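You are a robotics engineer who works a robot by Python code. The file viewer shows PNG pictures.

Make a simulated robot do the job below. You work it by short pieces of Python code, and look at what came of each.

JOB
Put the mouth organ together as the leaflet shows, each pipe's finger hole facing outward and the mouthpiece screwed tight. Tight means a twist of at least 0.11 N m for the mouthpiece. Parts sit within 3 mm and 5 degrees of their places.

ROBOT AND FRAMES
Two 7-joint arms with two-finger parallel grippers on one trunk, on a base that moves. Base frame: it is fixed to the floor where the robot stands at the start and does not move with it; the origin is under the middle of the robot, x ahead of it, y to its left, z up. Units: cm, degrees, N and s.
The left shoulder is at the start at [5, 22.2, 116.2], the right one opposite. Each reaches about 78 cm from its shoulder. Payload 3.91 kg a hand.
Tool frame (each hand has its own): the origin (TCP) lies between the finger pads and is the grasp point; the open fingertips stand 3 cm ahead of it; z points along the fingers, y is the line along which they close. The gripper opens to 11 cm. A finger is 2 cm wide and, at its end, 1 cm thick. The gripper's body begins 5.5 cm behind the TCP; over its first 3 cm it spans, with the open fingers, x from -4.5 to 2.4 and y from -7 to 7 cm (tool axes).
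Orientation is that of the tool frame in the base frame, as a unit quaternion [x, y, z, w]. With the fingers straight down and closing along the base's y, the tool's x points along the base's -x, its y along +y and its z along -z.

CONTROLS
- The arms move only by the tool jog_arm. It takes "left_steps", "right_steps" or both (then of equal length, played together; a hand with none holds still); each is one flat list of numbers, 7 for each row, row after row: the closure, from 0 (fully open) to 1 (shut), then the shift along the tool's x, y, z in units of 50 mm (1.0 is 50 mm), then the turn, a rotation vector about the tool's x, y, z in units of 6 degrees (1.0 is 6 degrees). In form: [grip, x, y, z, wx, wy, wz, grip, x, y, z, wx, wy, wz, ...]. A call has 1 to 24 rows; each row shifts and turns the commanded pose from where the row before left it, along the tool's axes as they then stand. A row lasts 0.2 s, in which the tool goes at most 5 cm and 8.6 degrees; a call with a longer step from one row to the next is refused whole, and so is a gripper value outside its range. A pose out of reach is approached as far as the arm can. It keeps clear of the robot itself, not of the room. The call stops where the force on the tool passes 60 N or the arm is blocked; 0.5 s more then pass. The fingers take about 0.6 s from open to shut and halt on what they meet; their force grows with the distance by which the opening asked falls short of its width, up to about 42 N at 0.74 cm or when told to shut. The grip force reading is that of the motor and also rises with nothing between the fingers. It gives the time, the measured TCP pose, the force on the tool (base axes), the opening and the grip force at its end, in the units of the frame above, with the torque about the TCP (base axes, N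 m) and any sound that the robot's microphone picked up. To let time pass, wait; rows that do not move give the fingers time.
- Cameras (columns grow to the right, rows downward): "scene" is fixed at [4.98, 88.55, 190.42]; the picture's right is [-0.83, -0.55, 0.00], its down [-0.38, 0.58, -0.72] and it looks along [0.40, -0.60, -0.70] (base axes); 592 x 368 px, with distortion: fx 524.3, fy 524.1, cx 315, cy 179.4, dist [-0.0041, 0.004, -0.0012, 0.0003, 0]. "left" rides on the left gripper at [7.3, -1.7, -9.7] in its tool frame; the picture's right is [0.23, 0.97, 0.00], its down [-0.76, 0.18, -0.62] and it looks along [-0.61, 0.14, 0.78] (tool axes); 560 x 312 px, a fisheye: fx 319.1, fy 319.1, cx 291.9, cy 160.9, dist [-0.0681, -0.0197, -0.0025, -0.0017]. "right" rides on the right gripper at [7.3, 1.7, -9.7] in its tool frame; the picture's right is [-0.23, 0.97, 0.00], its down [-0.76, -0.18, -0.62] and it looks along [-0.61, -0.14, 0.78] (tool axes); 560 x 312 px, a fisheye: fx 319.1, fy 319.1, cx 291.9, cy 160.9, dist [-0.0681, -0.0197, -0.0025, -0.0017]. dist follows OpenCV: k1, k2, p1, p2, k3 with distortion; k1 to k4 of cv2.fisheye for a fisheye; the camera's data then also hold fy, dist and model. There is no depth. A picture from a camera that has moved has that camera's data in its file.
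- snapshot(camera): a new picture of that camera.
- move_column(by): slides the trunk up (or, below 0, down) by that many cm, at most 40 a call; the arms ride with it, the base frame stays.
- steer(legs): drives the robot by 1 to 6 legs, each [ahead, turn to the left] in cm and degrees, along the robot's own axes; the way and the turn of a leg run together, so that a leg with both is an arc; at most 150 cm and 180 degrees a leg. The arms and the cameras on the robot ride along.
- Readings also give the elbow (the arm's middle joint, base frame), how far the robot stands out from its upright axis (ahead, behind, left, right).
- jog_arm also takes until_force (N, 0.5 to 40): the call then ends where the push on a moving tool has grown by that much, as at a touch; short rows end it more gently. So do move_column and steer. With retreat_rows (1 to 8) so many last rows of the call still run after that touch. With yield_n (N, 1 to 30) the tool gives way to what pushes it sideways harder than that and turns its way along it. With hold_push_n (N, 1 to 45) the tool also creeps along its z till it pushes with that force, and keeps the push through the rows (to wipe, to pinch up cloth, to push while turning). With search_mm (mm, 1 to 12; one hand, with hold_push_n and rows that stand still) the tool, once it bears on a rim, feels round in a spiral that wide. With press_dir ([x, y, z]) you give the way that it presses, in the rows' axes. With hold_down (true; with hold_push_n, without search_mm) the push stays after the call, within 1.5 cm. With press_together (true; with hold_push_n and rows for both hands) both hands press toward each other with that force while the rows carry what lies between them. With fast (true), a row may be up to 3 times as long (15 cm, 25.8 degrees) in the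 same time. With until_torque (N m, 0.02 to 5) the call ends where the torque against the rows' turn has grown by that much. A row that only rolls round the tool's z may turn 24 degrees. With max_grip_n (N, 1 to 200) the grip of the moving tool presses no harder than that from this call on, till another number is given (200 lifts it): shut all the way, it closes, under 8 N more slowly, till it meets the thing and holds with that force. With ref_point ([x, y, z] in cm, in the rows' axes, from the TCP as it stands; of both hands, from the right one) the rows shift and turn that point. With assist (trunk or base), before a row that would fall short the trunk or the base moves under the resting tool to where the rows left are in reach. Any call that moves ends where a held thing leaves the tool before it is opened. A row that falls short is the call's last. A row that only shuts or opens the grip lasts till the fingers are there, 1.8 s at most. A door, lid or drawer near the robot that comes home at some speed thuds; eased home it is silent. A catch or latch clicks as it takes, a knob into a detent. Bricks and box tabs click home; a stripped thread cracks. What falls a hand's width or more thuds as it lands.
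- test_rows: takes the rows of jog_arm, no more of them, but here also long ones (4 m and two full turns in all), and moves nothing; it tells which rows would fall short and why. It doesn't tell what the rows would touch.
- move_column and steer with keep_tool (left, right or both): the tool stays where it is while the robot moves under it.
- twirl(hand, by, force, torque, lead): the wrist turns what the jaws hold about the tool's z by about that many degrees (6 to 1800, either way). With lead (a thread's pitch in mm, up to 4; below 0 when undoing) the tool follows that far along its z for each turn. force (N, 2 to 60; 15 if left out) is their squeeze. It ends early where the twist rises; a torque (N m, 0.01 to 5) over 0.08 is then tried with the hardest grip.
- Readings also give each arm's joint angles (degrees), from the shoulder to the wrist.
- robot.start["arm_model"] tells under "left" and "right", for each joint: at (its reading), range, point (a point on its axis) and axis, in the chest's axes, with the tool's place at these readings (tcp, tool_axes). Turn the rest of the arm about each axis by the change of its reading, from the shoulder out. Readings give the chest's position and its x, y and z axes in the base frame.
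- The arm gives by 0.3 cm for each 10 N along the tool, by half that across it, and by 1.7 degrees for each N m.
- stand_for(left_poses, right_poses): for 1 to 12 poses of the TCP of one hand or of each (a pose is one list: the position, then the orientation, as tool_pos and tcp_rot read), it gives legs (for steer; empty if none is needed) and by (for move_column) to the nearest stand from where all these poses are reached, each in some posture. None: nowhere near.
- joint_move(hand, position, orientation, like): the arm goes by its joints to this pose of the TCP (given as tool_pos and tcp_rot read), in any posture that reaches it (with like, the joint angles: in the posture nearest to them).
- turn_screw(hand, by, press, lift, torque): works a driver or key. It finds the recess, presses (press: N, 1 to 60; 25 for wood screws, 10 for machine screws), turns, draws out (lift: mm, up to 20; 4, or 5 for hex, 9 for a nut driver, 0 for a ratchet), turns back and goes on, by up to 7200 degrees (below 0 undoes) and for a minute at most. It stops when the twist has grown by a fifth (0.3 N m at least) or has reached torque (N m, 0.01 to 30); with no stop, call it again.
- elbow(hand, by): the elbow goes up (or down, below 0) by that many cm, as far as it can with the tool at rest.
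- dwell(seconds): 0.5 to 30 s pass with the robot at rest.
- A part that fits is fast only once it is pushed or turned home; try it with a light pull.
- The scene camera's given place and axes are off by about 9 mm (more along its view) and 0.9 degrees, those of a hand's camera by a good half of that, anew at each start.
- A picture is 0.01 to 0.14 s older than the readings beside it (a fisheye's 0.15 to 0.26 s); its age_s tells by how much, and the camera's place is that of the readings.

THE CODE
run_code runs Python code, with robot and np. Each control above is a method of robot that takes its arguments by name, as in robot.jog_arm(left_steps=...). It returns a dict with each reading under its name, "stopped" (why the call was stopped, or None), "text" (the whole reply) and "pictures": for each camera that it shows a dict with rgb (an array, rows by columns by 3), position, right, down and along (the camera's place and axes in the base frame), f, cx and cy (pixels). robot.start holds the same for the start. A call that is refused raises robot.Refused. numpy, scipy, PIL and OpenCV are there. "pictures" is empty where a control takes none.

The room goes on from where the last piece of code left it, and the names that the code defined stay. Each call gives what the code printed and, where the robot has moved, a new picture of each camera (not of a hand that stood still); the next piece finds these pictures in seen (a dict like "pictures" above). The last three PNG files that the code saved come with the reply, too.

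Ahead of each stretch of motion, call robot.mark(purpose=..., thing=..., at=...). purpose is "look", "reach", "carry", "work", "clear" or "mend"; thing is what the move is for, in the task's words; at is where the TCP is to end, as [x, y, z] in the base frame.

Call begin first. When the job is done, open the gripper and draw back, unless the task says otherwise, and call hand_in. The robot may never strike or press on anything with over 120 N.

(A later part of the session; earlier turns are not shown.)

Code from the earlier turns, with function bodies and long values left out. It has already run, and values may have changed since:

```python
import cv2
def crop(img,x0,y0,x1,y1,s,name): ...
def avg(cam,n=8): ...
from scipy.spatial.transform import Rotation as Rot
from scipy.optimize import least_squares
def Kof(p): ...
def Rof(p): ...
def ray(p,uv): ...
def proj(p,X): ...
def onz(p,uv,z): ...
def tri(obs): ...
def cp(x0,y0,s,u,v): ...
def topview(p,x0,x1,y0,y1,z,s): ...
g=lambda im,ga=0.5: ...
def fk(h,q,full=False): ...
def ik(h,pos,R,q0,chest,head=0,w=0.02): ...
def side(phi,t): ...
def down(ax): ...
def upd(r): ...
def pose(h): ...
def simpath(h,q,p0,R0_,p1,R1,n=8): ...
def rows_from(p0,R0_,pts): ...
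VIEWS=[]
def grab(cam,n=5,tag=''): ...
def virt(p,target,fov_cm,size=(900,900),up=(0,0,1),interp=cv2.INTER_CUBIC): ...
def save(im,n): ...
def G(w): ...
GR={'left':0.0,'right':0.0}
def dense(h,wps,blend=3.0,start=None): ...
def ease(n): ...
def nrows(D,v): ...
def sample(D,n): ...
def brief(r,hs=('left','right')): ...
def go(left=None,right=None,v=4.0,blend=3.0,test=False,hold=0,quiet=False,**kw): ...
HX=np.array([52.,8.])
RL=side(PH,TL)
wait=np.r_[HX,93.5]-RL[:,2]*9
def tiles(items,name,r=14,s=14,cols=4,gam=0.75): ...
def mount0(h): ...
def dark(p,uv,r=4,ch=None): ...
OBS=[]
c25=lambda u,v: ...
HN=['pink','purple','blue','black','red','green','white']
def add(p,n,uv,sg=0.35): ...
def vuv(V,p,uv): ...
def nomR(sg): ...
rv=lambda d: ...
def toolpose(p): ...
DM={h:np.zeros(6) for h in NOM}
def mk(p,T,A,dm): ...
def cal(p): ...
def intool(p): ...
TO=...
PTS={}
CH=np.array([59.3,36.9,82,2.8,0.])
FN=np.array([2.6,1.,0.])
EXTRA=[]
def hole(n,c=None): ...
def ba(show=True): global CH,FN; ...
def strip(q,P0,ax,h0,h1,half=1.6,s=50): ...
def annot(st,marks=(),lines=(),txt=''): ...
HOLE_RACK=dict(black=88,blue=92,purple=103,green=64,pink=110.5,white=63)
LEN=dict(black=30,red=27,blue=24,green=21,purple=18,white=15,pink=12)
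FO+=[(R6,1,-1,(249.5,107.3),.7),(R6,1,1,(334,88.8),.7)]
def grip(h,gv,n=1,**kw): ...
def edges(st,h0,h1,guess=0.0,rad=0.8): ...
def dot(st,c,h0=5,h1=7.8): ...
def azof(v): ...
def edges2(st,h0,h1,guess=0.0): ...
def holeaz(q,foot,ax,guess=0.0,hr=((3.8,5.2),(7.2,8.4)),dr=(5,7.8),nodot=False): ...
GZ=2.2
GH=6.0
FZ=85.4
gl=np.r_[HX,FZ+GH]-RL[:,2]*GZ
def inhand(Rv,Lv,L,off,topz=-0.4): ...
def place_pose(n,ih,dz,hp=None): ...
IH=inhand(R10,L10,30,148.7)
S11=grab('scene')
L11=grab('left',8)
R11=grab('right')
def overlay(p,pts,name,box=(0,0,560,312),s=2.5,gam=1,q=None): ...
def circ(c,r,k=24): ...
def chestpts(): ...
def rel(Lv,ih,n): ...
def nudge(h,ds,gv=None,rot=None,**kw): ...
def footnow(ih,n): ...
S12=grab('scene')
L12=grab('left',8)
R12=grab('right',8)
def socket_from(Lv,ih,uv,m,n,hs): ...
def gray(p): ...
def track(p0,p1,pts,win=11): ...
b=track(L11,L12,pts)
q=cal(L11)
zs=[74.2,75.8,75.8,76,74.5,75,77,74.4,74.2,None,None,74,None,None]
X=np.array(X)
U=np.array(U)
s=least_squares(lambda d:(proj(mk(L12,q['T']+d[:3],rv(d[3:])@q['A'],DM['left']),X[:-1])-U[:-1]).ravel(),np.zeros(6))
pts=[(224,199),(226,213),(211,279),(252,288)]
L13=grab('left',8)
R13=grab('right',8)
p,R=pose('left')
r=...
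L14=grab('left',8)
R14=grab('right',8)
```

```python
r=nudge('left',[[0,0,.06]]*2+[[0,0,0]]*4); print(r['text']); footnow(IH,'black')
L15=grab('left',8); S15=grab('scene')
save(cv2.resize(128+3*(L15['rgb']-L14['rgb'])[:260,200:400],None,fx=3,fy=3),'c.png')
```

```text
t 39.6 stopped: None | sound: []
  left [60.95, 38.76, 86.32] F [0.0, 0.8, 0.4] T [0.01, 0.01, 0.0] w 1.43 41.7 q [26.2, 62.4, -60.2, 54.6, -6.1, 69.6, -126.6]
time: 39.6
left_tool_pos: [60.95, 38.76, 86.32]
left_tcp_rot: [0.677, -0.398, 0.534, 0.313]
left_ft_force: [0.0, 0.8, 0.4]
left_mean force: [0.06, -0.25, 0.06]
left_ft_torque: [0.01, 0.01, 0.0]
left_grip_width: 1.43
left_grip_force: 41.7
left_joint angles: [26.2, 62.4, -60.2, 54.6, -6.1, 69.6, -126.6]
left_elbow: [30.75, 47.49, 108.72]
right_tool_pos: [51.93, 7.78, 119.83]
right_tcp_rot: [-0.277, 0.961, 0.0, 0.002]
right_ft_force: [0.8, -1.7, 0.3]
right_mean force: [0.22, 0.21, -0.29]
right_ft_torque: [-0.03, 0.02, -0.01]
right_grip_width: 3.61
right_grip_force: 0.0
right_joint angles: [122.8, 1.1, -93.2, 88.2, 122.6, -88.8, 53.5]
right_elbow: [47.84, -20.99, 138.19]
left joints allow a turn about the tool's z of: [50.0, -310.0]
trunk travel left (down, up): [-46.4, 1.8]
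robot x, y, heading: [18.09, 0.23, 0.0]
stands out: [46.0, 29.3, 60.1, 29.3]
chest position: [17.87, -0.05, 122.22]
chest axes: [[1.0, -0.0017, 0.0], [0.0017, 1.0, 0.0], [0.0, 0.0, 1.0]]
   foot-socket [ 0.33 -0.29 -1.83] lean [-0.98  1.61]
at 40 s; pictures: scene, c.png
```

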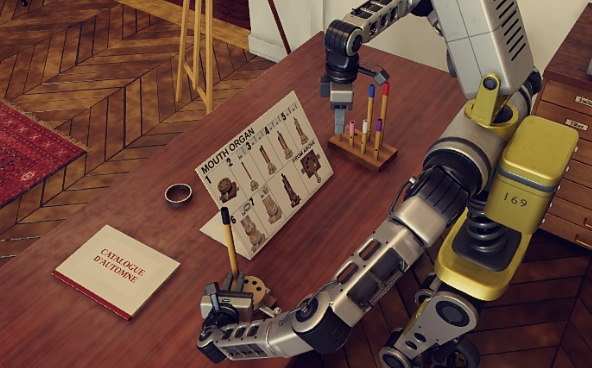

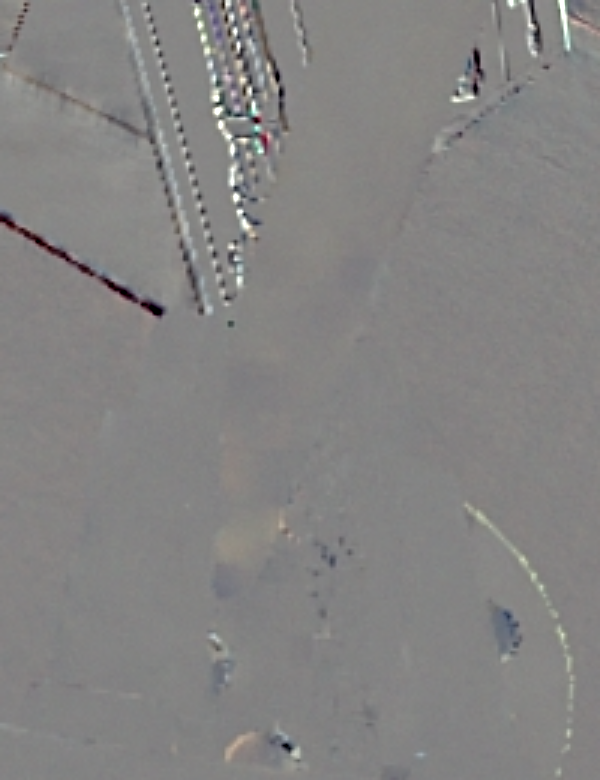

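```python
r=nudge('left',[[0,0,.1]]*2+[[0,0,0]]*4); print(r['left_mean force']); footnow(IH,'black')
L16=grab('left',8)
save(cv2.resize(128+3*(L16['rgb']-L15['rgb'])[:260,200:400],None,fx=3,fy=3),'c.png')
```

```text
t 40.9 stopped: None | sound: []
  left [60.85, 38.81, 86.51] F [-0.8, 0.3, -0.6] T [0.03, -0.01, -0.02] w 1.43 41.7 q [26.1, 62.8, -60.1, 55.3, -6.1, 69.4, -126.5]
[-0.23, 0.07, -0.06]
   foot-socket [ 0.23 -0.24 -1.64] lean [-0.98  1.61]
at 41 s; pictures: scene, c.png
```

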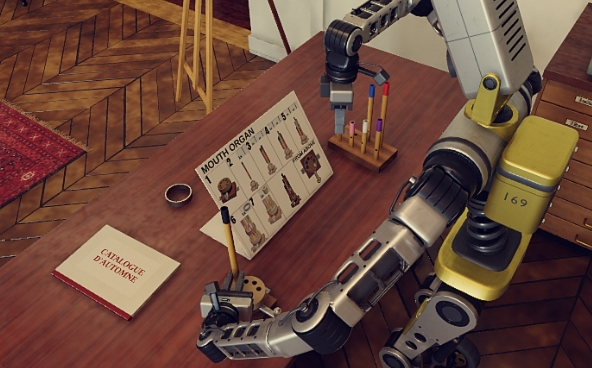

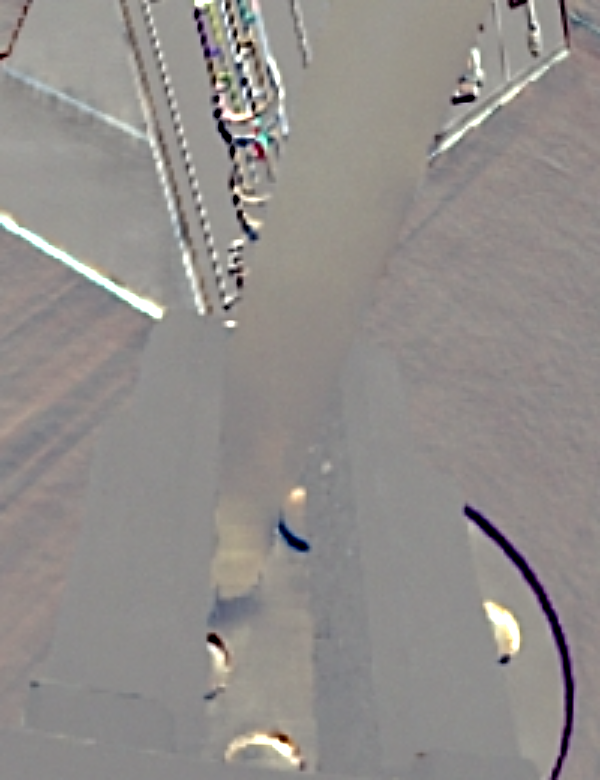

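```python
p,R=pose('left')
r=nudge('left',[[0,0,-.15]]*10,until_force=30); footnow(IH,'black'); print(r['text'])
L17=grab('left',8); R17=grab('right',8)
save(np.hstack([virt(cal(v),hole('black')+[0,0,3],12,(700,900))['rgb'] for v in (R14,R17)]),'b.png')
```

```text
t 43.1 stopped: None | sound: []
  left [60.98, 38.75, 86.24] F [-6.4, 0.0, 23.9] T [-0.41, -0.03, -0.07] w 1.43 42.5 q [26.6, 60.4, -59.8, 51.3, -6.2, 72.2, -127.1]
   foot-socket [ 0.44 -0.44 -1.85] lean [-1.77  2.8 ]
time: 43.1
left_tool_pos: [60.98, 38.75, 86.24]
left_tcp_rot: [0.669, -0.397, 0.542, 0.319]
left_ft_force: [-6.4, 0.0, 23.9]
left_ft_torque: [-0.41, -0.03, -0.07]
left_grip_width: 1.43
left_grip_force: 42.5
left_joint angles: [26.6, 60.4, -59.8, 51.3, -6.2, 72.2, -127.1]
left_elbow: [30.82, 47.07, 108.14]
right_tool_pos: [51.71, 7.64, 119.84]
right_tcp_rot: [-0.276, 0.961, 0.0, 0.004]
right_ft_force: [0.0, 0.1, -0.5]
right_ft_torque: [0.0, -0.03, 0.02]
right_grip_width: 3.61
right_grip_force: 0.0
right_joint angles: [122.8, 1.1, -93.3, 88.2, 122.5, -88.7, 53.6]
right_elbow: [47.84, -20.99, 138.19]
left joints allow a turn about the tool's z of: [50.0, -310.0]
trunk travel left (down, up): [-46.4, 1.8]
robot x, y, heading: [18.09, 0.23, 0.0]
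stands out: [46.1, 29.3, 60.2, 29.3]
chest position: [17.75, -0.22, 122.26]
chest axes: [[1.0, -0.0016, 0.0023], [0.0016, 1.0, 0.0015], [-0.0023, -0.0015, 1.0]]
at 43 s; pictures: scene, left, b.png
```

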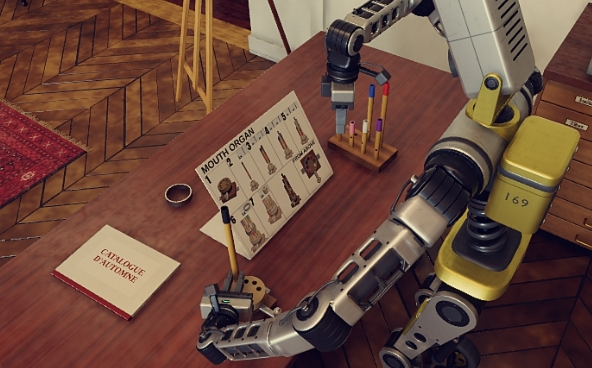

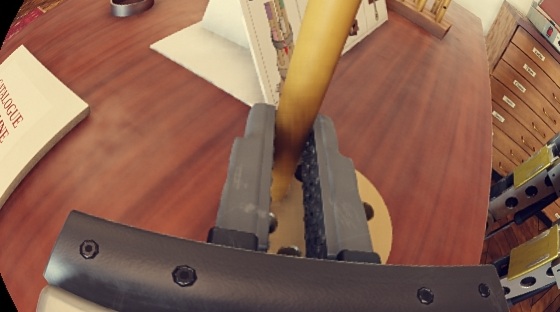

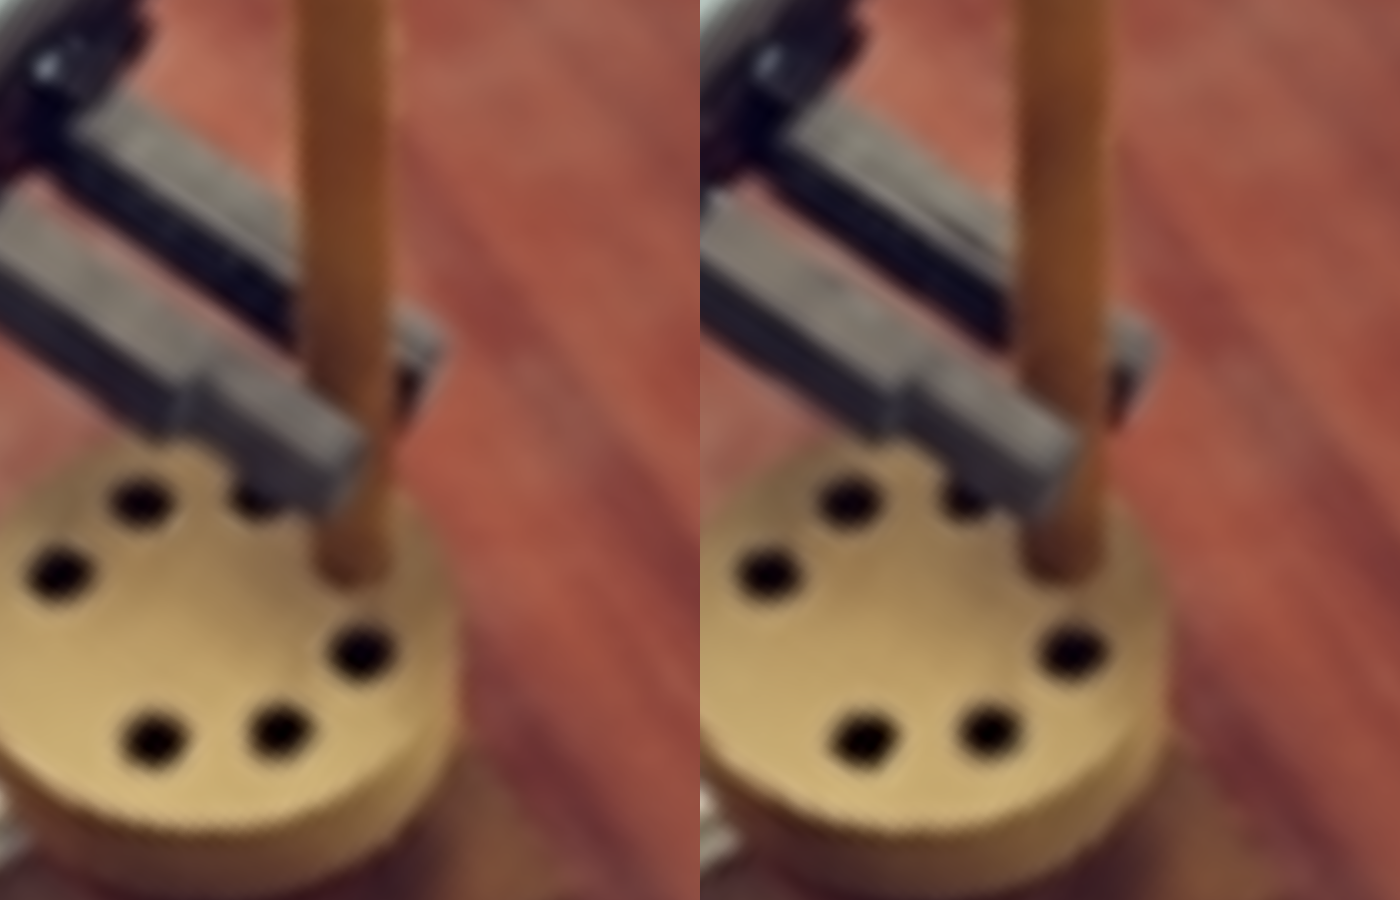

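```python
r=nudge('left',[[0,0,.3]]*3+[[0,0,0]]*2); fz=r['left_mean force'][2]; print(fz); footnow(IH,'black')
dz=max(r['left_ft_force'][2],0)/18+0.22
r=nudge('left',[[0,0,dz/3]]*3+[[0,0,0]]*4); print(r['left_mean force']); footnow(IH,'black')
```

```text
t 44.2 stopped: None | sound: []
  left [60.98, 38.68, 86.25] F [-1.9, -0.2, 7.0] T [-0.2, -0.02, -0.06] w 1.43 42.2 q [26.2, 61.6, -59.7, 53.7, -6.4, 70.3, -126.5]
7.56
   foot-socket [ 0.37 -0.43 -1.88] lean [-1.14  2.11]
t 45.7 stopped: None | sound: []
  left [61.09, 38.52, 86.57] F [0.4, -2.4, -1.1] T [-0.17, -0.08, 0.03] w 1.43 41.9 q [26.0, 62.5, -59.6, 55.2, -6.4, 69.3, -126.2]
[1.08, -1.97, -0.88]
   foot-socket [ 0.46 -0.56 -1.57] lean [-0.95  1.81]
at 46 s; pictures: scene
```

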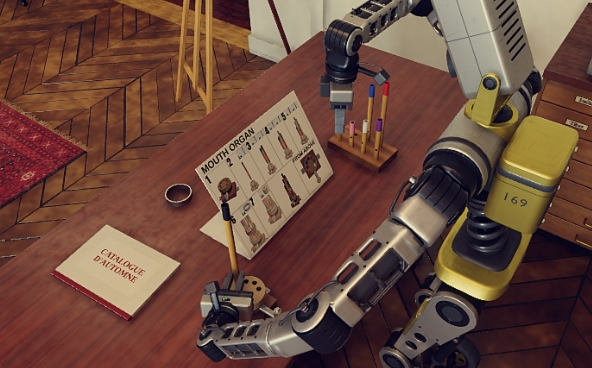

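```python
robot.mark(purpose='clear',thing='black pipe',at=wait.tolist())
p,R=pose('left')
d=R.T@np.array([0,0,-.17])/5
r=upd(robot.jog_arm(left_steps=[1,*d,0,0,0]*2+[G(3.2),0,0,0,0,0,0])); GR['left']=G(3.2); brief(r)
L18=grab('left',8); R18=grab('right',8); S18=grab('scene')
overlay(L18,chestpts(),'a.png',box=(180,100,420,280),s=5)
save(np.hstack([annot(strip(cal(v),hole('black'),[0,0,1],-2,14),lines=(-.8,0,.8)) for v in (L18,S18,R18)]+[annot(strip(cal(v),hole('black'),[0,0,1],14,30),lines=(-.8,0,.8)) for v in (S18,R18)]),'b.png')
```

```text
t 46.6 stopped: None | sound: []
  left [60.97, 38.72, 86.18] F [0.1, -0.7, 0.1] T [-0.02, 0.01, -0.06] w 3.23 0.1 q [26.0, 62.1, -59.7, 54.4, -6.6, 69.5, -126.4]
  right [51.99, 7.82, 119.83] F [0.3, -0.3, -0.1] T [0.01, 0.02, -0.05] w 3.61 0.0 q [122.8, 1.1, -93.2, 88.2, 122.6, -88.8, 53.5]
at 47 s; pictures: scene, left, a.png, b.png
```

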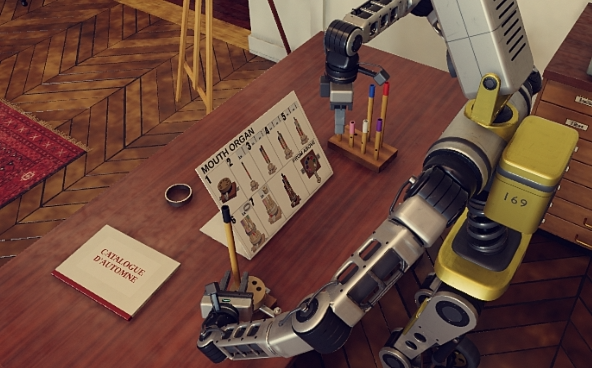

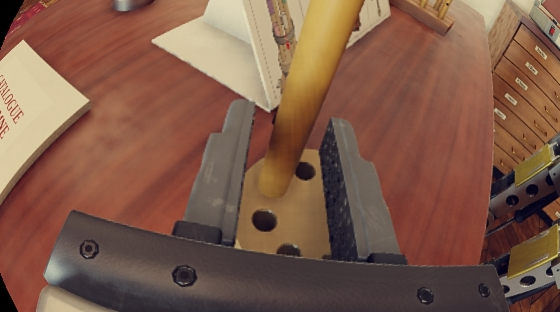

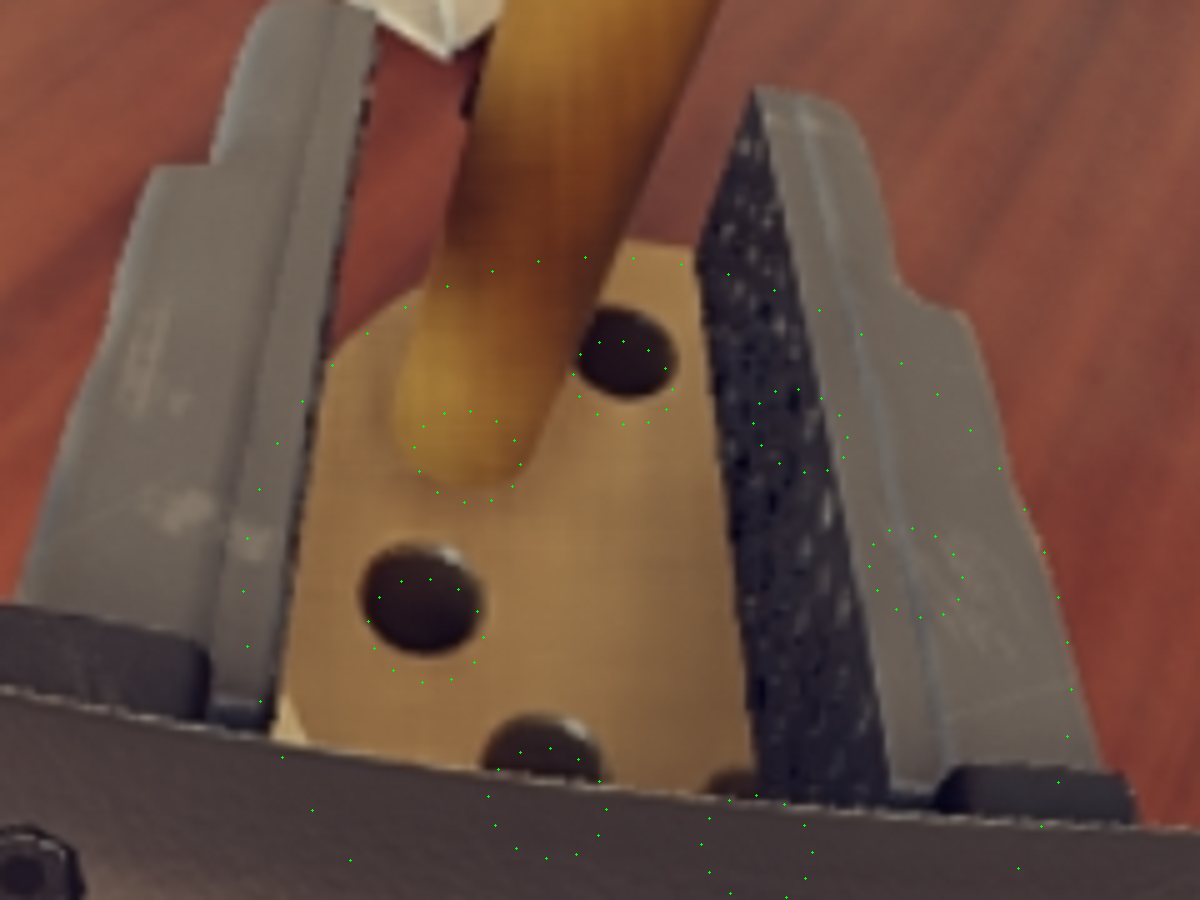

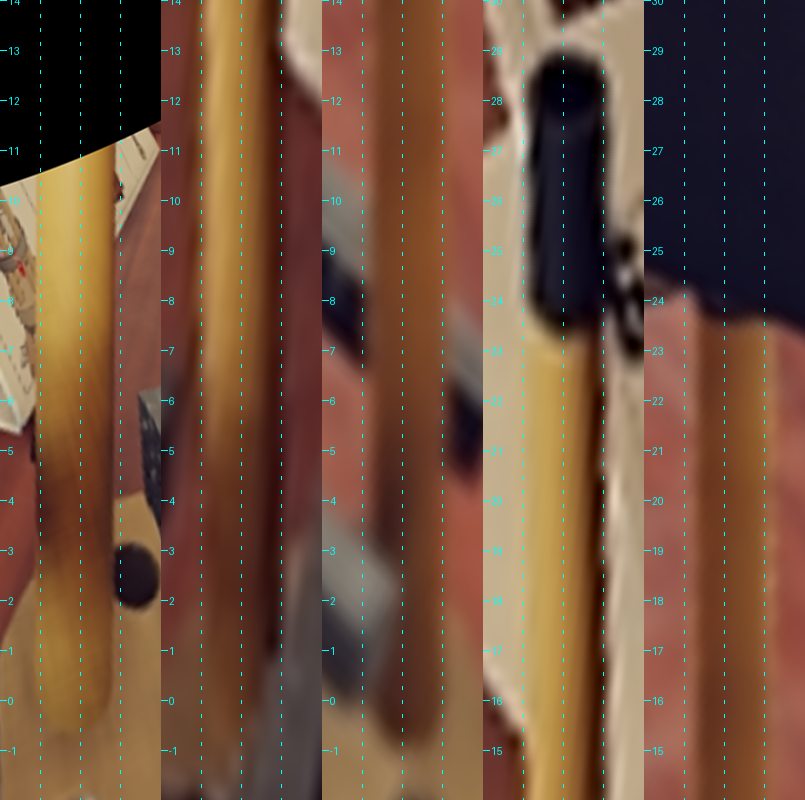

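```python
add(L18,'h_red',cp(180,100,5,626,352),.35); add(L18,'h_blue',cp(180,100,5,423,598),.35)
add(L12,'h_red',(296.3,186.8),.5); add(L12,'rk1',(446.3,29.2),.6); add(L12,'rk2',(453.6,21.3),.6); add(L12,'lfR',(388.5,18),.7); add(L12,'tabc',(483.5,15.2),1)
b=track(L12,L18,[(446.3,29.2),(483.5,15.2)]); print(b); add(L18,'rk1',b[0],.8); add(L18,'tabc',b[1],1); add(L18,'lfL',cp(180,100,5,447,59),1)
import inspect
SIG=np.array([.1,.1,.1,.15,.15,.15])
_ls=least_squares
def ba(show=True):
    global CH,FN
    names=sorted({n for _,n,_,_ in OBS if not n.startswith('h_')})
    names=[n for n in names if sum(o[1]==n for o in OBS)>1]
    for n in names:
        if n not in PTS: PTS[n]=tri([(cal(p),uv) for p,m,uv,s in OBS if m==n])[0]
    vs=sorted({p['id'] for p,_,_,_ in OBS}); hv=[i for i in vs if VIEWS[i]['cam']!='scene']
    by={i:[o for o in OBS if o[0]['id']==i and (o[1] in names or o[1].startswith('h_'))] for i in vs}
    x0=np.r_[DM['left'],DM['right'],DM['scene'],CH,FN,np.ravel([PTS[n] for n in names]),np.ravel([VIEWS[i].get('dv',np.zeros(6)) for i in hv])]
    def unp(x):
        dm=dict(left=x[:6],right=x[6:12],scene=x[12:18]); k=26+3*len(names)
        return dm,x[18:23],x[23:26],dict(zip(names,x[26:k].reshape(-1,3))),dict(zip(hv,x[k:].reshape(-1,6)))
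    def f(x,dbg=False):
        dm,c,fn,pt,dv=unp(x); r=[]
        for n in HN: pt['h_'+n]=hole(n,c)
        for i in vs:
            p=VIEWS[i]; T,A=toolpose(p); d=dv.get(i,np.zeros(6))
            q=mk(p,T+d[:3],rv(d[3:])@A,dm[p['cam']])
            e=(proj(q,np.array([pt[o[1]] for o in by[i]]))-np.array([o[2] for o in by[i]]))
            if dbg: print(i,p['cam'],'rms %.2f'%np.sqrt((e**2).mean()),d,[(o[1],ee.round(1)) for o,ee in zip(by[i],e) if np.abs(ee).max()>2*o[3]])
            r+=[(e/np.array([o[3] for o in by[i]])[:,None]).ravel(),d/SIG]
        for p,sx,sy,uv,sg in FO:
            e=proj(mk(p,np.zeros(3),np.eye(3),dm[p['cam']]),[sx*fn[1],sy*(p[p['cam'][0]+'w']/2+fn[2]),fn[0]])-uv; r.append(e/sg)
        for p,h,X,uv,sg in TO:
            T,A=p[h+'pose']; T0,A0=toolpose(p); d=dv.get(p['id'],np.zeros(6))
            e=proj(mk(p,T0+d[:3],rv(d[3:])@A0,dm[p['cam']]),T+A@(np.array(X)+[0,0,fn[0]]))-uv; r.append(e/sg)
        r+=[dm['left']/[.35,.35,.35,.4,.4,.4],dm['right']/[.35,.35,.35,.4,.4,.4],dm['scene']/[.7,.7,.7,.6,.6,.6],(fn-[3,1,0.1])/[.05,.1,.1]]
        for fx in EXTRA: r.append(np.atleast_1d(fx(dm,c,fn,pt,dv)))
        return np.concatenate(r)
    s=least_squares(f,x0,loss='soft_l1',f_scale=2,max_nfev=25)
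    dm,CH,FN,pt,dv=unp(s.x); DM.update(dm); PTS.update(pt)
    for i in hv: VIEWS[i]['dv']=dv[i]
    sd=np.sqrt(np.diag(np.linalg.inv(s.jac.T@s.jac)))
    if show: f(s.x,True)
    print('DM',DM,'\nCH',CH,sd[18:23],'FN',FN)
EXTRA.append(lambda dm,c,fn,pt,dv:(c[2]-81.9)/.15)
ba()
print({k:v for k,v in PTS.items() if k[0]=='t'})
def box(x0,x1,y0,y1,z0,z1,s):
    a=[np.linspace(l,h,max(2,int(np.ceil((h-l)/s))+1)) for l,h in ((x0,x1),(y0,y1),(z0,z1))]
    return np.array(np.meshgrid(*a)).reshape(3,-1).T
def handpts(h,w):
    sg=-1 if h=='left' else 1; w=w/2; parts={}
    parts['finger']=np.vstack([box(-1,1,w,w+1,1,3,.25),box(-1,1,-w-1,-w,1,3,.25),box(-1,1,w,w+1.6,-5.5,1.2,.5),box(-1,1,-w-1.6,-w,-5.5,1.2,.5)])
    parts['body']=np.vstack([box(-4.5,2.4,-7.2,7.2,-8.5,-5.5,.7),box(-4.5,3.5,-7,7,-13,-8.5,1.2),box(-4.5,4.5,-4.5,4.5,-23.5,-13,1.5)])
    parts['cam']=box(5.2,9.6,sg*1.7-2,sg*1.7+2,-13,-8.5,.8)
    return parts
PLACED=['black']
def obstacles(skip=()):
    o={n:(hole(n)[:2],.82,81.9+LEN[n]-2) for n in PLACED if n not in skip}
    o['chest']=(CH[:2],4.6,81.9); o['stud']=(CH[:2]-[9,0],1.1,81.6)
    return {k:v for k,v in o.items() if k not in skip}
def clear(h,wps,blend=3.0,start=None,skip=(),w=None,held=None):
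    D=dense(h,wps,blend,start); best={}
    for i in list(range(0,len(D),4))+[len(D)-1]:
        d=D[i]; R=Rot.from_quat(d[3:7]).as_matrix()
        parts=handpts(h,w if w else max(11*(1-d[7]),1.6))
        if held is not None: parts['held']=held
        for pn,Pp in parts.items():
            X=d[:3]+Pp@R.T
            ds={on:np.maximum(np.linalg.norm(X[:,:2]-c,axis=1)-r_,X[:,2]-zt).min() for on,(c,r_,zt) in obstacles(skip).items()}
            ds['table']=X[:,2].min()-74.0
            ds['leaflet']=np.max([X[:,1]-25.2,-17.6-X[:,1],(68-X[:,0])*.866+(X[:,2]-74.4)*.5,X[:,2]-100.8,(X[:,0]-87.3)+(X[:,2]-74)*.14],0).min()
            for on,v in ds.items():
                if v<best.get((pn,on),(99,))[0]: best[(pn,on)]=(round(float(v),2),round(i/len(D),2))
    print('clearance',sorted([(v,k) for k,v in best.items()])[:6])
def under(n,dz=0): return PTS['t_'+n]+[0,0,-0.3+dz]
wait=gl-RL[:,2]*6+[0,0,1.5]; print(wait)
p,R=pose('left'); hd=np.r_[R[:2,2],0]; hd/=np.linalg.norm(hd)
WL=[(p-hd*4+[0,0,.5],None,None),([50,38,91],RL,None),(wait,RL,G(4.5))]
clear('left',WL)
WR=[([60,-20,112],down(240),None),(under('blue',9),down(257),G(3.4)),(under('blue'),None,None)]
go(left=WL,right=WR,test=True)
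```

```text
[[448.13  26.28]
 [483.37  15.5 ]]
0 scene rms 0.19 [0. 0. 0. 0. 0. 0.] []
1 left rms 0.76 [-0.   -0.02  0.   -0.   -0.01 -0.03] [('lfR', array([-2.1, -0.5]))]
2 right rms 0.58 [-0.01 -0.01 -0.01  0.    0.01 -0.01] []
3 left rms 0.25 [-0.06  0.05 -0.02  0.04  0.03  0.07] []
4 right rms 0.15 [-0.03 -0.03 -0.04 -0.06  0.07 -0.06] []
6 left rms 0.17 [ 0.07  0.03 -0.    0.05 -0.08 -0.  ] []
7 right rms 0.19 [ 0.02 -0.   -0.01 -0.01 -0.03  0.03] []
9 left rms 0.14 [ 0.13 -0.03  0.02  0.   -0.09 -0.21] []
12 right rms 0.18 [ 0.01  0.04 -0.01 -0.    0.01  0.02] []
14 left rms 0.46 [-0.03  0.07  0.06 -0.02  0.02  0.03] []
15 right rms 0.04 [ 0.06 -0.01  0.01 -0.01  0.    0.03] []
24 right rms 0.05 [-0.03  0.02  0.    0.03  0.06  0.11] []
29 left rms 0.31 [ 0.06 -0.17  0.2  -0.23 -0.01 -0.14] []
30 right rms 0.07 [ 0.   -0.01  0.03  0.02 -0.03 -0.04] []
32 left rms 0.21 [-0.04  0.03 -0.02  0.    0.   -0.  ] []
44 left rms 0.27 [-0.1   0.03 -0.11  0.06  0.01 -0.  ] []
DM {'left': array([ 0.28, -0.05,  0.39, -0.49,  0.33, -0.3 ]), 'right': array([-0.41, -0.33,  0.68, -0.2 ,  0.35, -0.03]), 'scene': array([-0.38,  0.12, -0.11, -0.01, -0.05, -0.01])} 
CH [59.05 36.88 81.8   2.8  -0.36] [0.06 0.07 0.07 0.01 0.21] FN [2.99 0.98 0.12]
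{'t_black': array([ 70.42, -35.19, 104.99]), 't_blue': array([ 65.46, -34.7 ,  99.03]), 't_green': array([ 73.52, -29.48,  95.99]), 't_pink': array([ 68.58, -29.  ,  86.97]), 't_purple': array([ 58.6 , -27.95,  92.99]), 't_red': array([ 60.48, -34.17, 102.01]), 't_white': array([ 63.6 , -28.45,  89.96]), 'tabc': array([ 41.62, -93.79,  73.59])}
[48.04 14.86 95.02]
clearance [((0.65, 0.02), ('finger', 'black')), ((2.32, 0.0), ('body', 'chest')), ((2.6, 0.0), ('finger', 'chest')), ((2.91, 0.0), ('body', 'stud')), ((4.58, 0.18), ('finger', 'stud')), ((6.02, 0.0), ('body', 'black'))]
16 rows; every row is in reach
at 47 s; pictures: scene
```

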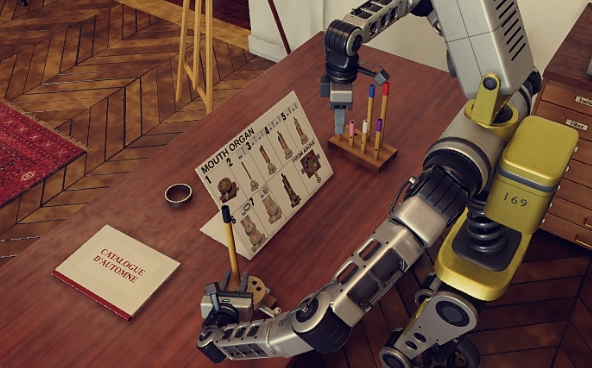

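```python
robot.mark(purpose='reach',thing='blue pipe',at=under('blue').tolist())
r=go(left=WL,right=WR,v=3.3)
def checktop(n):
    v=grab('right'); q=intool(v); uv=dark(v,(299,163),22); T,A=toolpose(v); X=onz(q,uv,-0.35); print('top in tool',X,uv); return v,X
v,X=checktop('blue')
```

```text
t 51.7 stopped: None | sound: []
  left [48.04, 14.89, 95.02] F [-0.3, -0.4, -0.1] T [0.01, 0.02, 0.0] w 4.43 0.1 q [1.6, 78.4, -52.9, 129.6, 32.0, 12.5, -169.4]
  right [65.27, -34.84, 98.83] F [-0.4, -0.7, 0.1] T [-0.02, 0.0, -0.04] w 3.31 0.0 q [96.6, 59.0, -107.2, 89.2, 93.7, -78.6, -47.7]
   err left [ 0.    0.03 -0.  ] [ 0.35 -0.    0.04]
   err right [-0.19 -0.14  0.1 ] [ 0.09  0.07 -0.07]
top in tool [ 0.06 -0.12 -0.35] [293.94 164.4 ]
at 52 s; pictures: scene, right, left
```

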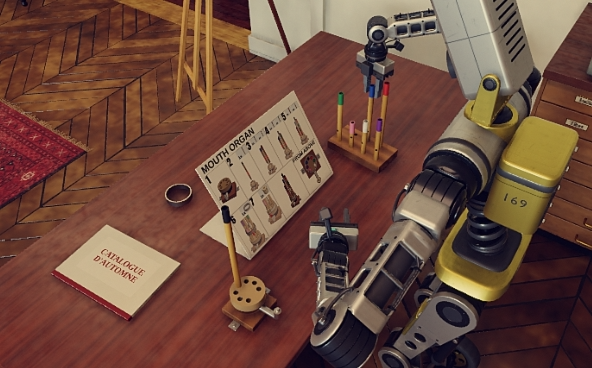

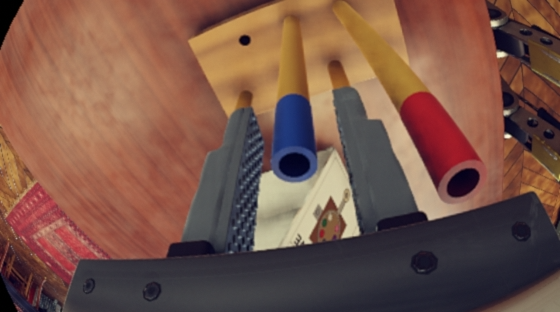

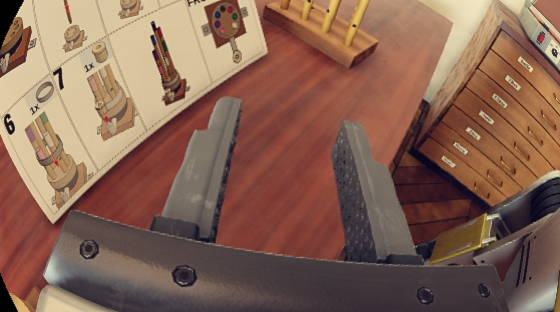

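```python
def pick_and_bring(n,X,lift,via,azp):
    r=upd(robot.jog_arm(right_steps=[G(2.8),0,X[1]/5,0,0,0,0, 1,0,0,0,0,0,0],max_grip_n=20)); GR['right']=1; brief(r,['right'])
    assert 1.3<r['right_grip_width']<1.7
    p,R=pose('right'); zt=FZ+LEN[n]-0.35
    robot.mark(purpose='carry',thing=n+' pipe',at=[52,8,zt])
    W=[(p+[0,0,lift],None,None)]+[(np.r_[v_,p[2]+lift],None,None) for v_ in via]+[([54.5,2,zt],down(azp),None)]
    r=go(right=W,v=3.6)
    if r['stopped']: return
    return measure(n)
def measure(n,**kw):
    Lv=grab('left',8); Rv=grab('right'); T,A=toolpose(Rv)
    st=strip(cal(Lv),T+A[:,2]*(LEN[n]-.35),-A[:,2],-1.5,11.5)
    pr=st['im'][(st['hs']>3)&(st['hs']<5)].mean(0); y=pr[:,1]-.6*pr[:,2]-.15*pr[:,0]; gs=st['us'][y>(y.max()+y.min())/2].mean()
    az,im,c,st=holeaz(cal(Lv),T+A[:,2]*(LEN[n]-.35),-A[:,2],guess=gs,**kw)
    off=(az-azof(A[:,0]))%360; print('OFF',off)
    save(cv2.resize(im,None,fx=1.6,fy=1.6),'b.png')
    Tl,Al=toolpose(Lv); X=Al.T@(T+A[:,2]*(LEN[n]-.35-GH)+c*st['e']-Tl); print('pipe in left tool',X)
    return off,X
print('rack OFF',(HOLE_RACK['blue']-azof(pose('right')[1][:,0]))%360)
o=pick_and_bring('blue',X,17.5,[(64.5,-22)],252)
```

```text
rack OFF 195.07416168061494
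t 53.2 stopped: None | sound: []
  right [65.54, -34.73, 98.82] F [0.1, 0.6, -0.1] T [0.0, -0.01, -0.02] w 1.48 19.9 q [96.4, 58.7, -107.1, 88.6, 93.7, -78.6, -47.9]
t 57.3 stopped: None | sound: []
  right [54.34, 1.99, 108.79] F [0.0, -0.7, 0.6] T [-0.01, 0.0, -0.01] w 1.47 20.1 q [108.3, 11.6, -98.6, 101.3, 106.8, -82.3, 14.8]
   err right [-0.16 -0.01 -0.26] [-0.25 -0.04  0.34]
edges [[-0.92, 0.7], [-0.94, 0.68]] c -0.13 dot u -0.33 (-0.63..0.01) h 6.06 rel -22.8 cam az 112.9 -> az 90.1
OFF 197.80209895080537
pipe in left tool [ 0.06  0.92 14.89]
at 57 s; pictures: scene, right, b.png
```

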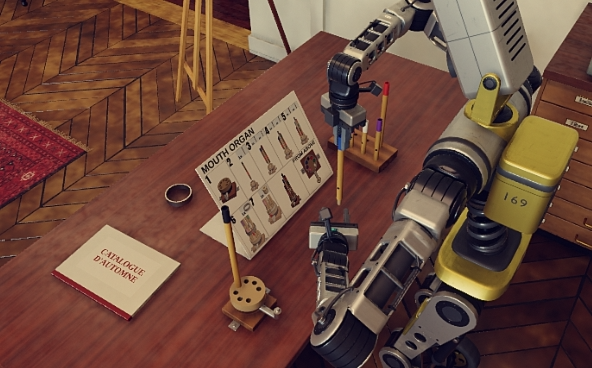

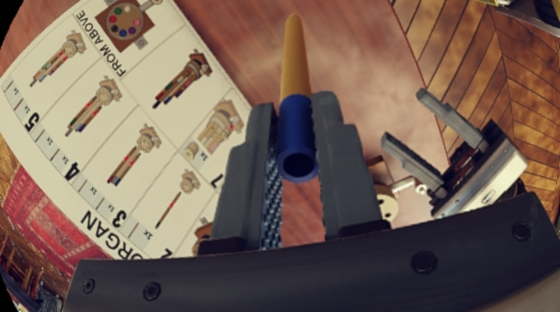

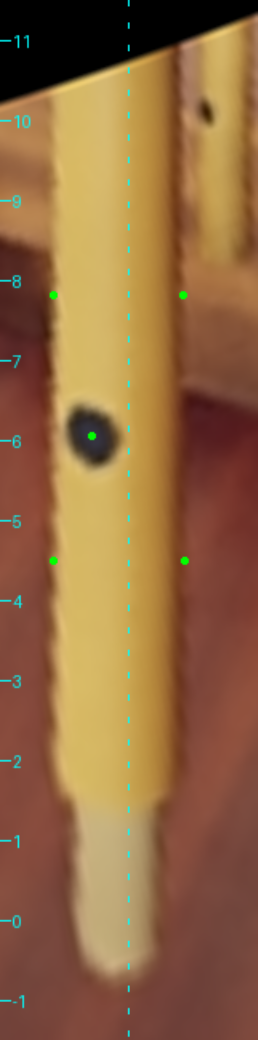

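```python
def present(n,off,hole_az,gh=GH):
    zt=FZ+LEN[n]-0.35; pl,_=pose('left'); g_=np.r_[HX,FZ+gh]-RL[:,2]*GZ
    r=go(right=[([52,8,zt],down(hole_az-off),None)],left=[(g_,RL,G(3.6))],v=3.2)
    Lv=grab('left',8); Rv=grab('right'); T,A=toolpose(Rv)
    az,im,c,st=holeaz(cal(Lv),T+A[:,2]*(LEN[n]-.35),-A[:,2],hr=((2.5,4),(7.6,9)) if LEN[n]>14 else ((2.,3.),(3.,4.2)))
    print('OFF',(az-azof(A[:,0]))%360)
    Tl,Al=toolpose(Lv); X=Al.T@(T+A[:,2]*(LEN[n]-.35-gh)+c*st['e']-Tl); print('pipe in left tool',X)
    save(cv2.resize(im,None,fx=1.6,fy=1.6),'b.png')
    return X,Lv,Rv
OFF=197.5
X,Lv,Rv=present('blue',OFF,45)
```

```text
t 59.8 stopped: None | sound: []
  left [50.89, 9.78, 91.88] F [-0.5, 0.7, 0.4] T [-0.02, -0.03, 0.0] w 3.54 0.1 q [9.8, 62.6, -58.7, 122.1, 11.7, 4.2, -152.8]
  right [52.06, 8.08, 109.14] F [0.6, -0.3, -0.4] T [0.0, 0.0, 0.02] w 1.47 20.0 q [112.2, 0.3, -100.4, 95.4, 111.3, -78.2, 63.7]
   err left [-0.05 -0.06 -0.09] [-0.32  0.02 -0.13]
   err right [0.06 0.08 0.09] [ 0.25 -0.06 -0.43]
edges [[-0.98, 0.64], [-0.97, 0.62]] c -0.18 dot u -0.72 (-0.88..-0.52) h 5.99 rel -58.0 cam az 110.8 -> az 52.8
OFF 205.71139542675616
pipe in left tool [ 0.06 -0.36  2.1 ]
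at 60 s; pictures: scene, right, left, b.png
```

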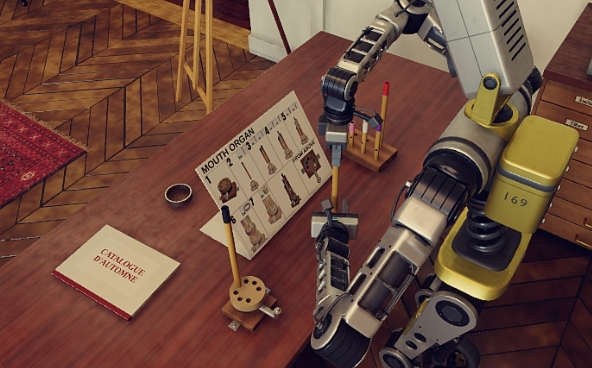

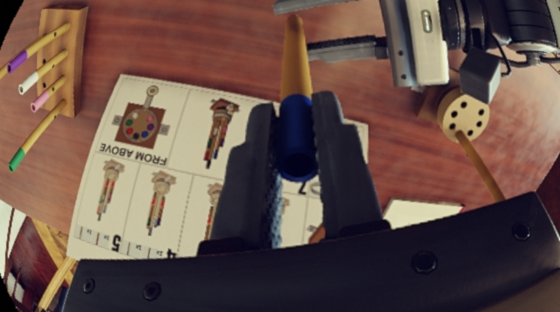

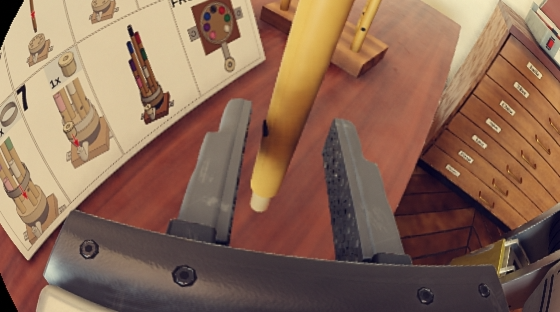

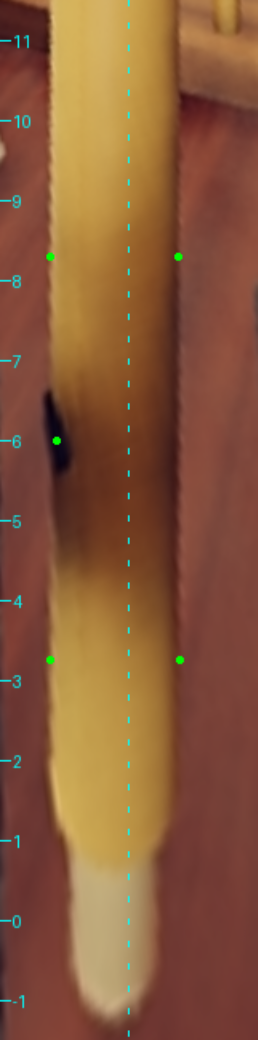

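```python
def take(n,X,off):
    robot.mark(purpose='reach',thing=n+' pipe',at=pose('left')[0].tolist())
    r=upd(robot.jog_arm(left_steps=[G(3.2),0,X[1]/5,(X[2]-GZ)/5,0,0,0, G(2.8),0,0,0,0,0,0, 1,0,0,0,0,0,0],max_grip_n=35)); GR['left']=1; brief(r)
    assert 1.3<r['left_grip_width']<1.7
    Lv=grab('left',8); Rv=grab('right')
    return inhand(Rv,Lv,LEN[n],off,-0.35),Lv
def letgo(n,up=4.8):
    pr,Rr=pose('right'); robot.mark(purpose='clear',thing=n+' pipe',at=(pr+[0,0,up]).tolist())
    r=upd(robot.jog_arm(right_steps=[G(3.5),0,0,0,0,0,0]+sum([[G(3.5),0,0,-d*up/5,0,0,0] for d in (.25,.45,.3)],[]))); GR['right']=G(3.5); brief(r)
def heldpts(ih,L):
    e1=ih['hd']; e2=np.cross(ih['ax'],e1); a=np.linspace(0,2*np.pi,16,endpoint=False)
    return np.vstack([ih['foot']+ih['ax']*h+(.8 if h>0 else .58)*(np.outer(np.cos(a),e1)+np.outer(np.sin(a),e2)) for h in (0,2,L/2,L)])
def look_socket(n):
    Lv=grab('left',8); Rv=grab('right'); Sv=grab('scene')
    overlay(Lv,chestpts(),'a.png',box=(180,80,420,280),s=4.5)
    save(np.hstack([annot(strip(cal(v),hole(n),[0,0,1],-2,14),lines=(-.8,0,.8),txt='%.0f'%azof(cal(v)['position']-hole(n))) for v in (Lv,Sv,Rv)]+[virt(cal(Rv),hole(n)+[0,0,3],14,(700,800))['rgb']]),'b.png')
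    d=rel(Lv,IH,n); return d,Lv,Rv,Sv
n='blue'
IH,Lh=take(n,X,198)
letgo(n)
pp,Rp=place_pose(n,IH,0.6); hd=np.r_[Rp[:2,2],0]; hd/=np.linalg.norm(hd); print(pp,azof(hd))
W=[([50,36,92],None,None),(pp-hd*4+[0,0,2.2],Rp,None),(pp+[0,0,1.3],None,None),(pp,None,None)]
clear('left',W,blend=2,held=heldpts(IH,LEN[n])); go(left=W,test=True)
```

```text
t 61.1 stopped: None | sound: []
  left [51.08, 10.04, 92.03] F [0.3, 0.6, -0.6] T [0.01, -0.05, 0.0] w 1.45 31.3 q [10.4, 63.1, -59.1, 121.8, 11.7, 4.7, -152.3]
  right [52.06, 8.09, 109.16] F [0.4, -0.4, 1.0] T [0.02, -0.02, 0.01] w 1.47 20.0 q [112.2, 0.3, -100.4, 95.4, 111.4, -78.2, 63.6]
foot [-5.77  0.    3.69] tilt 14.695474553555282 hole az now 45.18827568931929
t 62.7 stopped: None | sound: []
  left [51.09, 10.05, 92.05] F [0.1, 0.0, 0.0] T [0.02, 0.01, -0.02] w 1.44 31.7 q [10.6, 63.3, -59.1, 122.0, 11.8, 4.5, -152.2]
  right [52.23, 8.09, 113.96] F [-0.9, 0.6, 1.1] T [-0.01, 0.0, 0.01] w 3.48 0.1 q [116.9, 0.7, -96.6, 92.4, 116.6, -83.1, 61.3]
[60.01 40.68 88.92] -60.55071691193637
clearance [((0.38, 1.0), ('finger', 'black')), ((0.5, 1.0), ('held', 'chest')), ((0.52, 1.0), ('held', 'black')), ((3.45, 0.73), ('held', 'stud')), ((4.71, 1.0), ('body', 'chest')), ((4.81, 1.0), ('body', 'stud'))]
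13 rows; every row is in reach
at 63 s; pictures: scene, right, left
```

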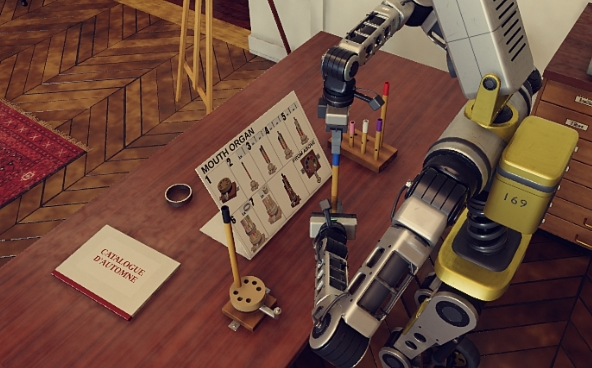

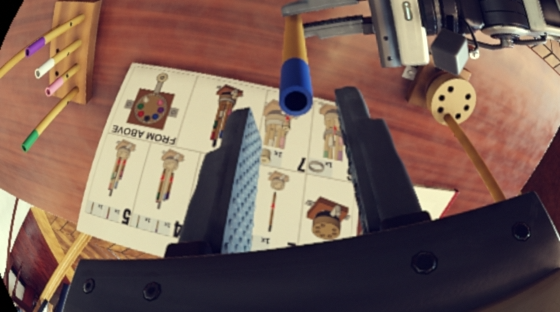

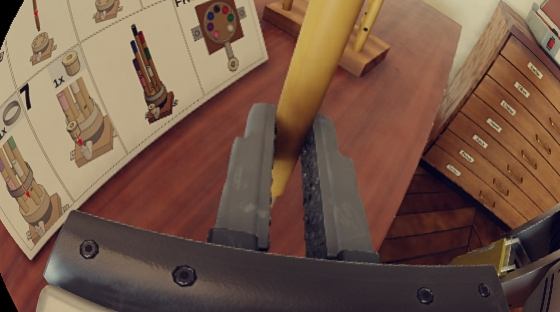

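```python
robot.mark(purpose='carry',thing='blue pipe',at=(pp-[0,0,2.6]).tolist())
r=go(left=W,blend=2,v=3.0)
d,Lv,Rv,Sv=look_socket(n)
```

```text
t 66.3 stopped: None | sound: []
  left [60.08, 40.72, 88.68] F [-0.5, -0.5, -0.4] T [-0.02, 0.02, 0.03] w 1.44 30.6 q [19.3, 66.1, -48.3, 59.0, -12.1, 70.0, -121.4]
   err left [ 0.07  0.04 -0.24] [ 0.03 -0.02 -0.26]
foot - socket [ 0.07 -0.03  0.44] lean [-0.03 -0.05] hole az err -0.2617545494091285
at 66 s; pictures: scene, left, a.png, b.png
```

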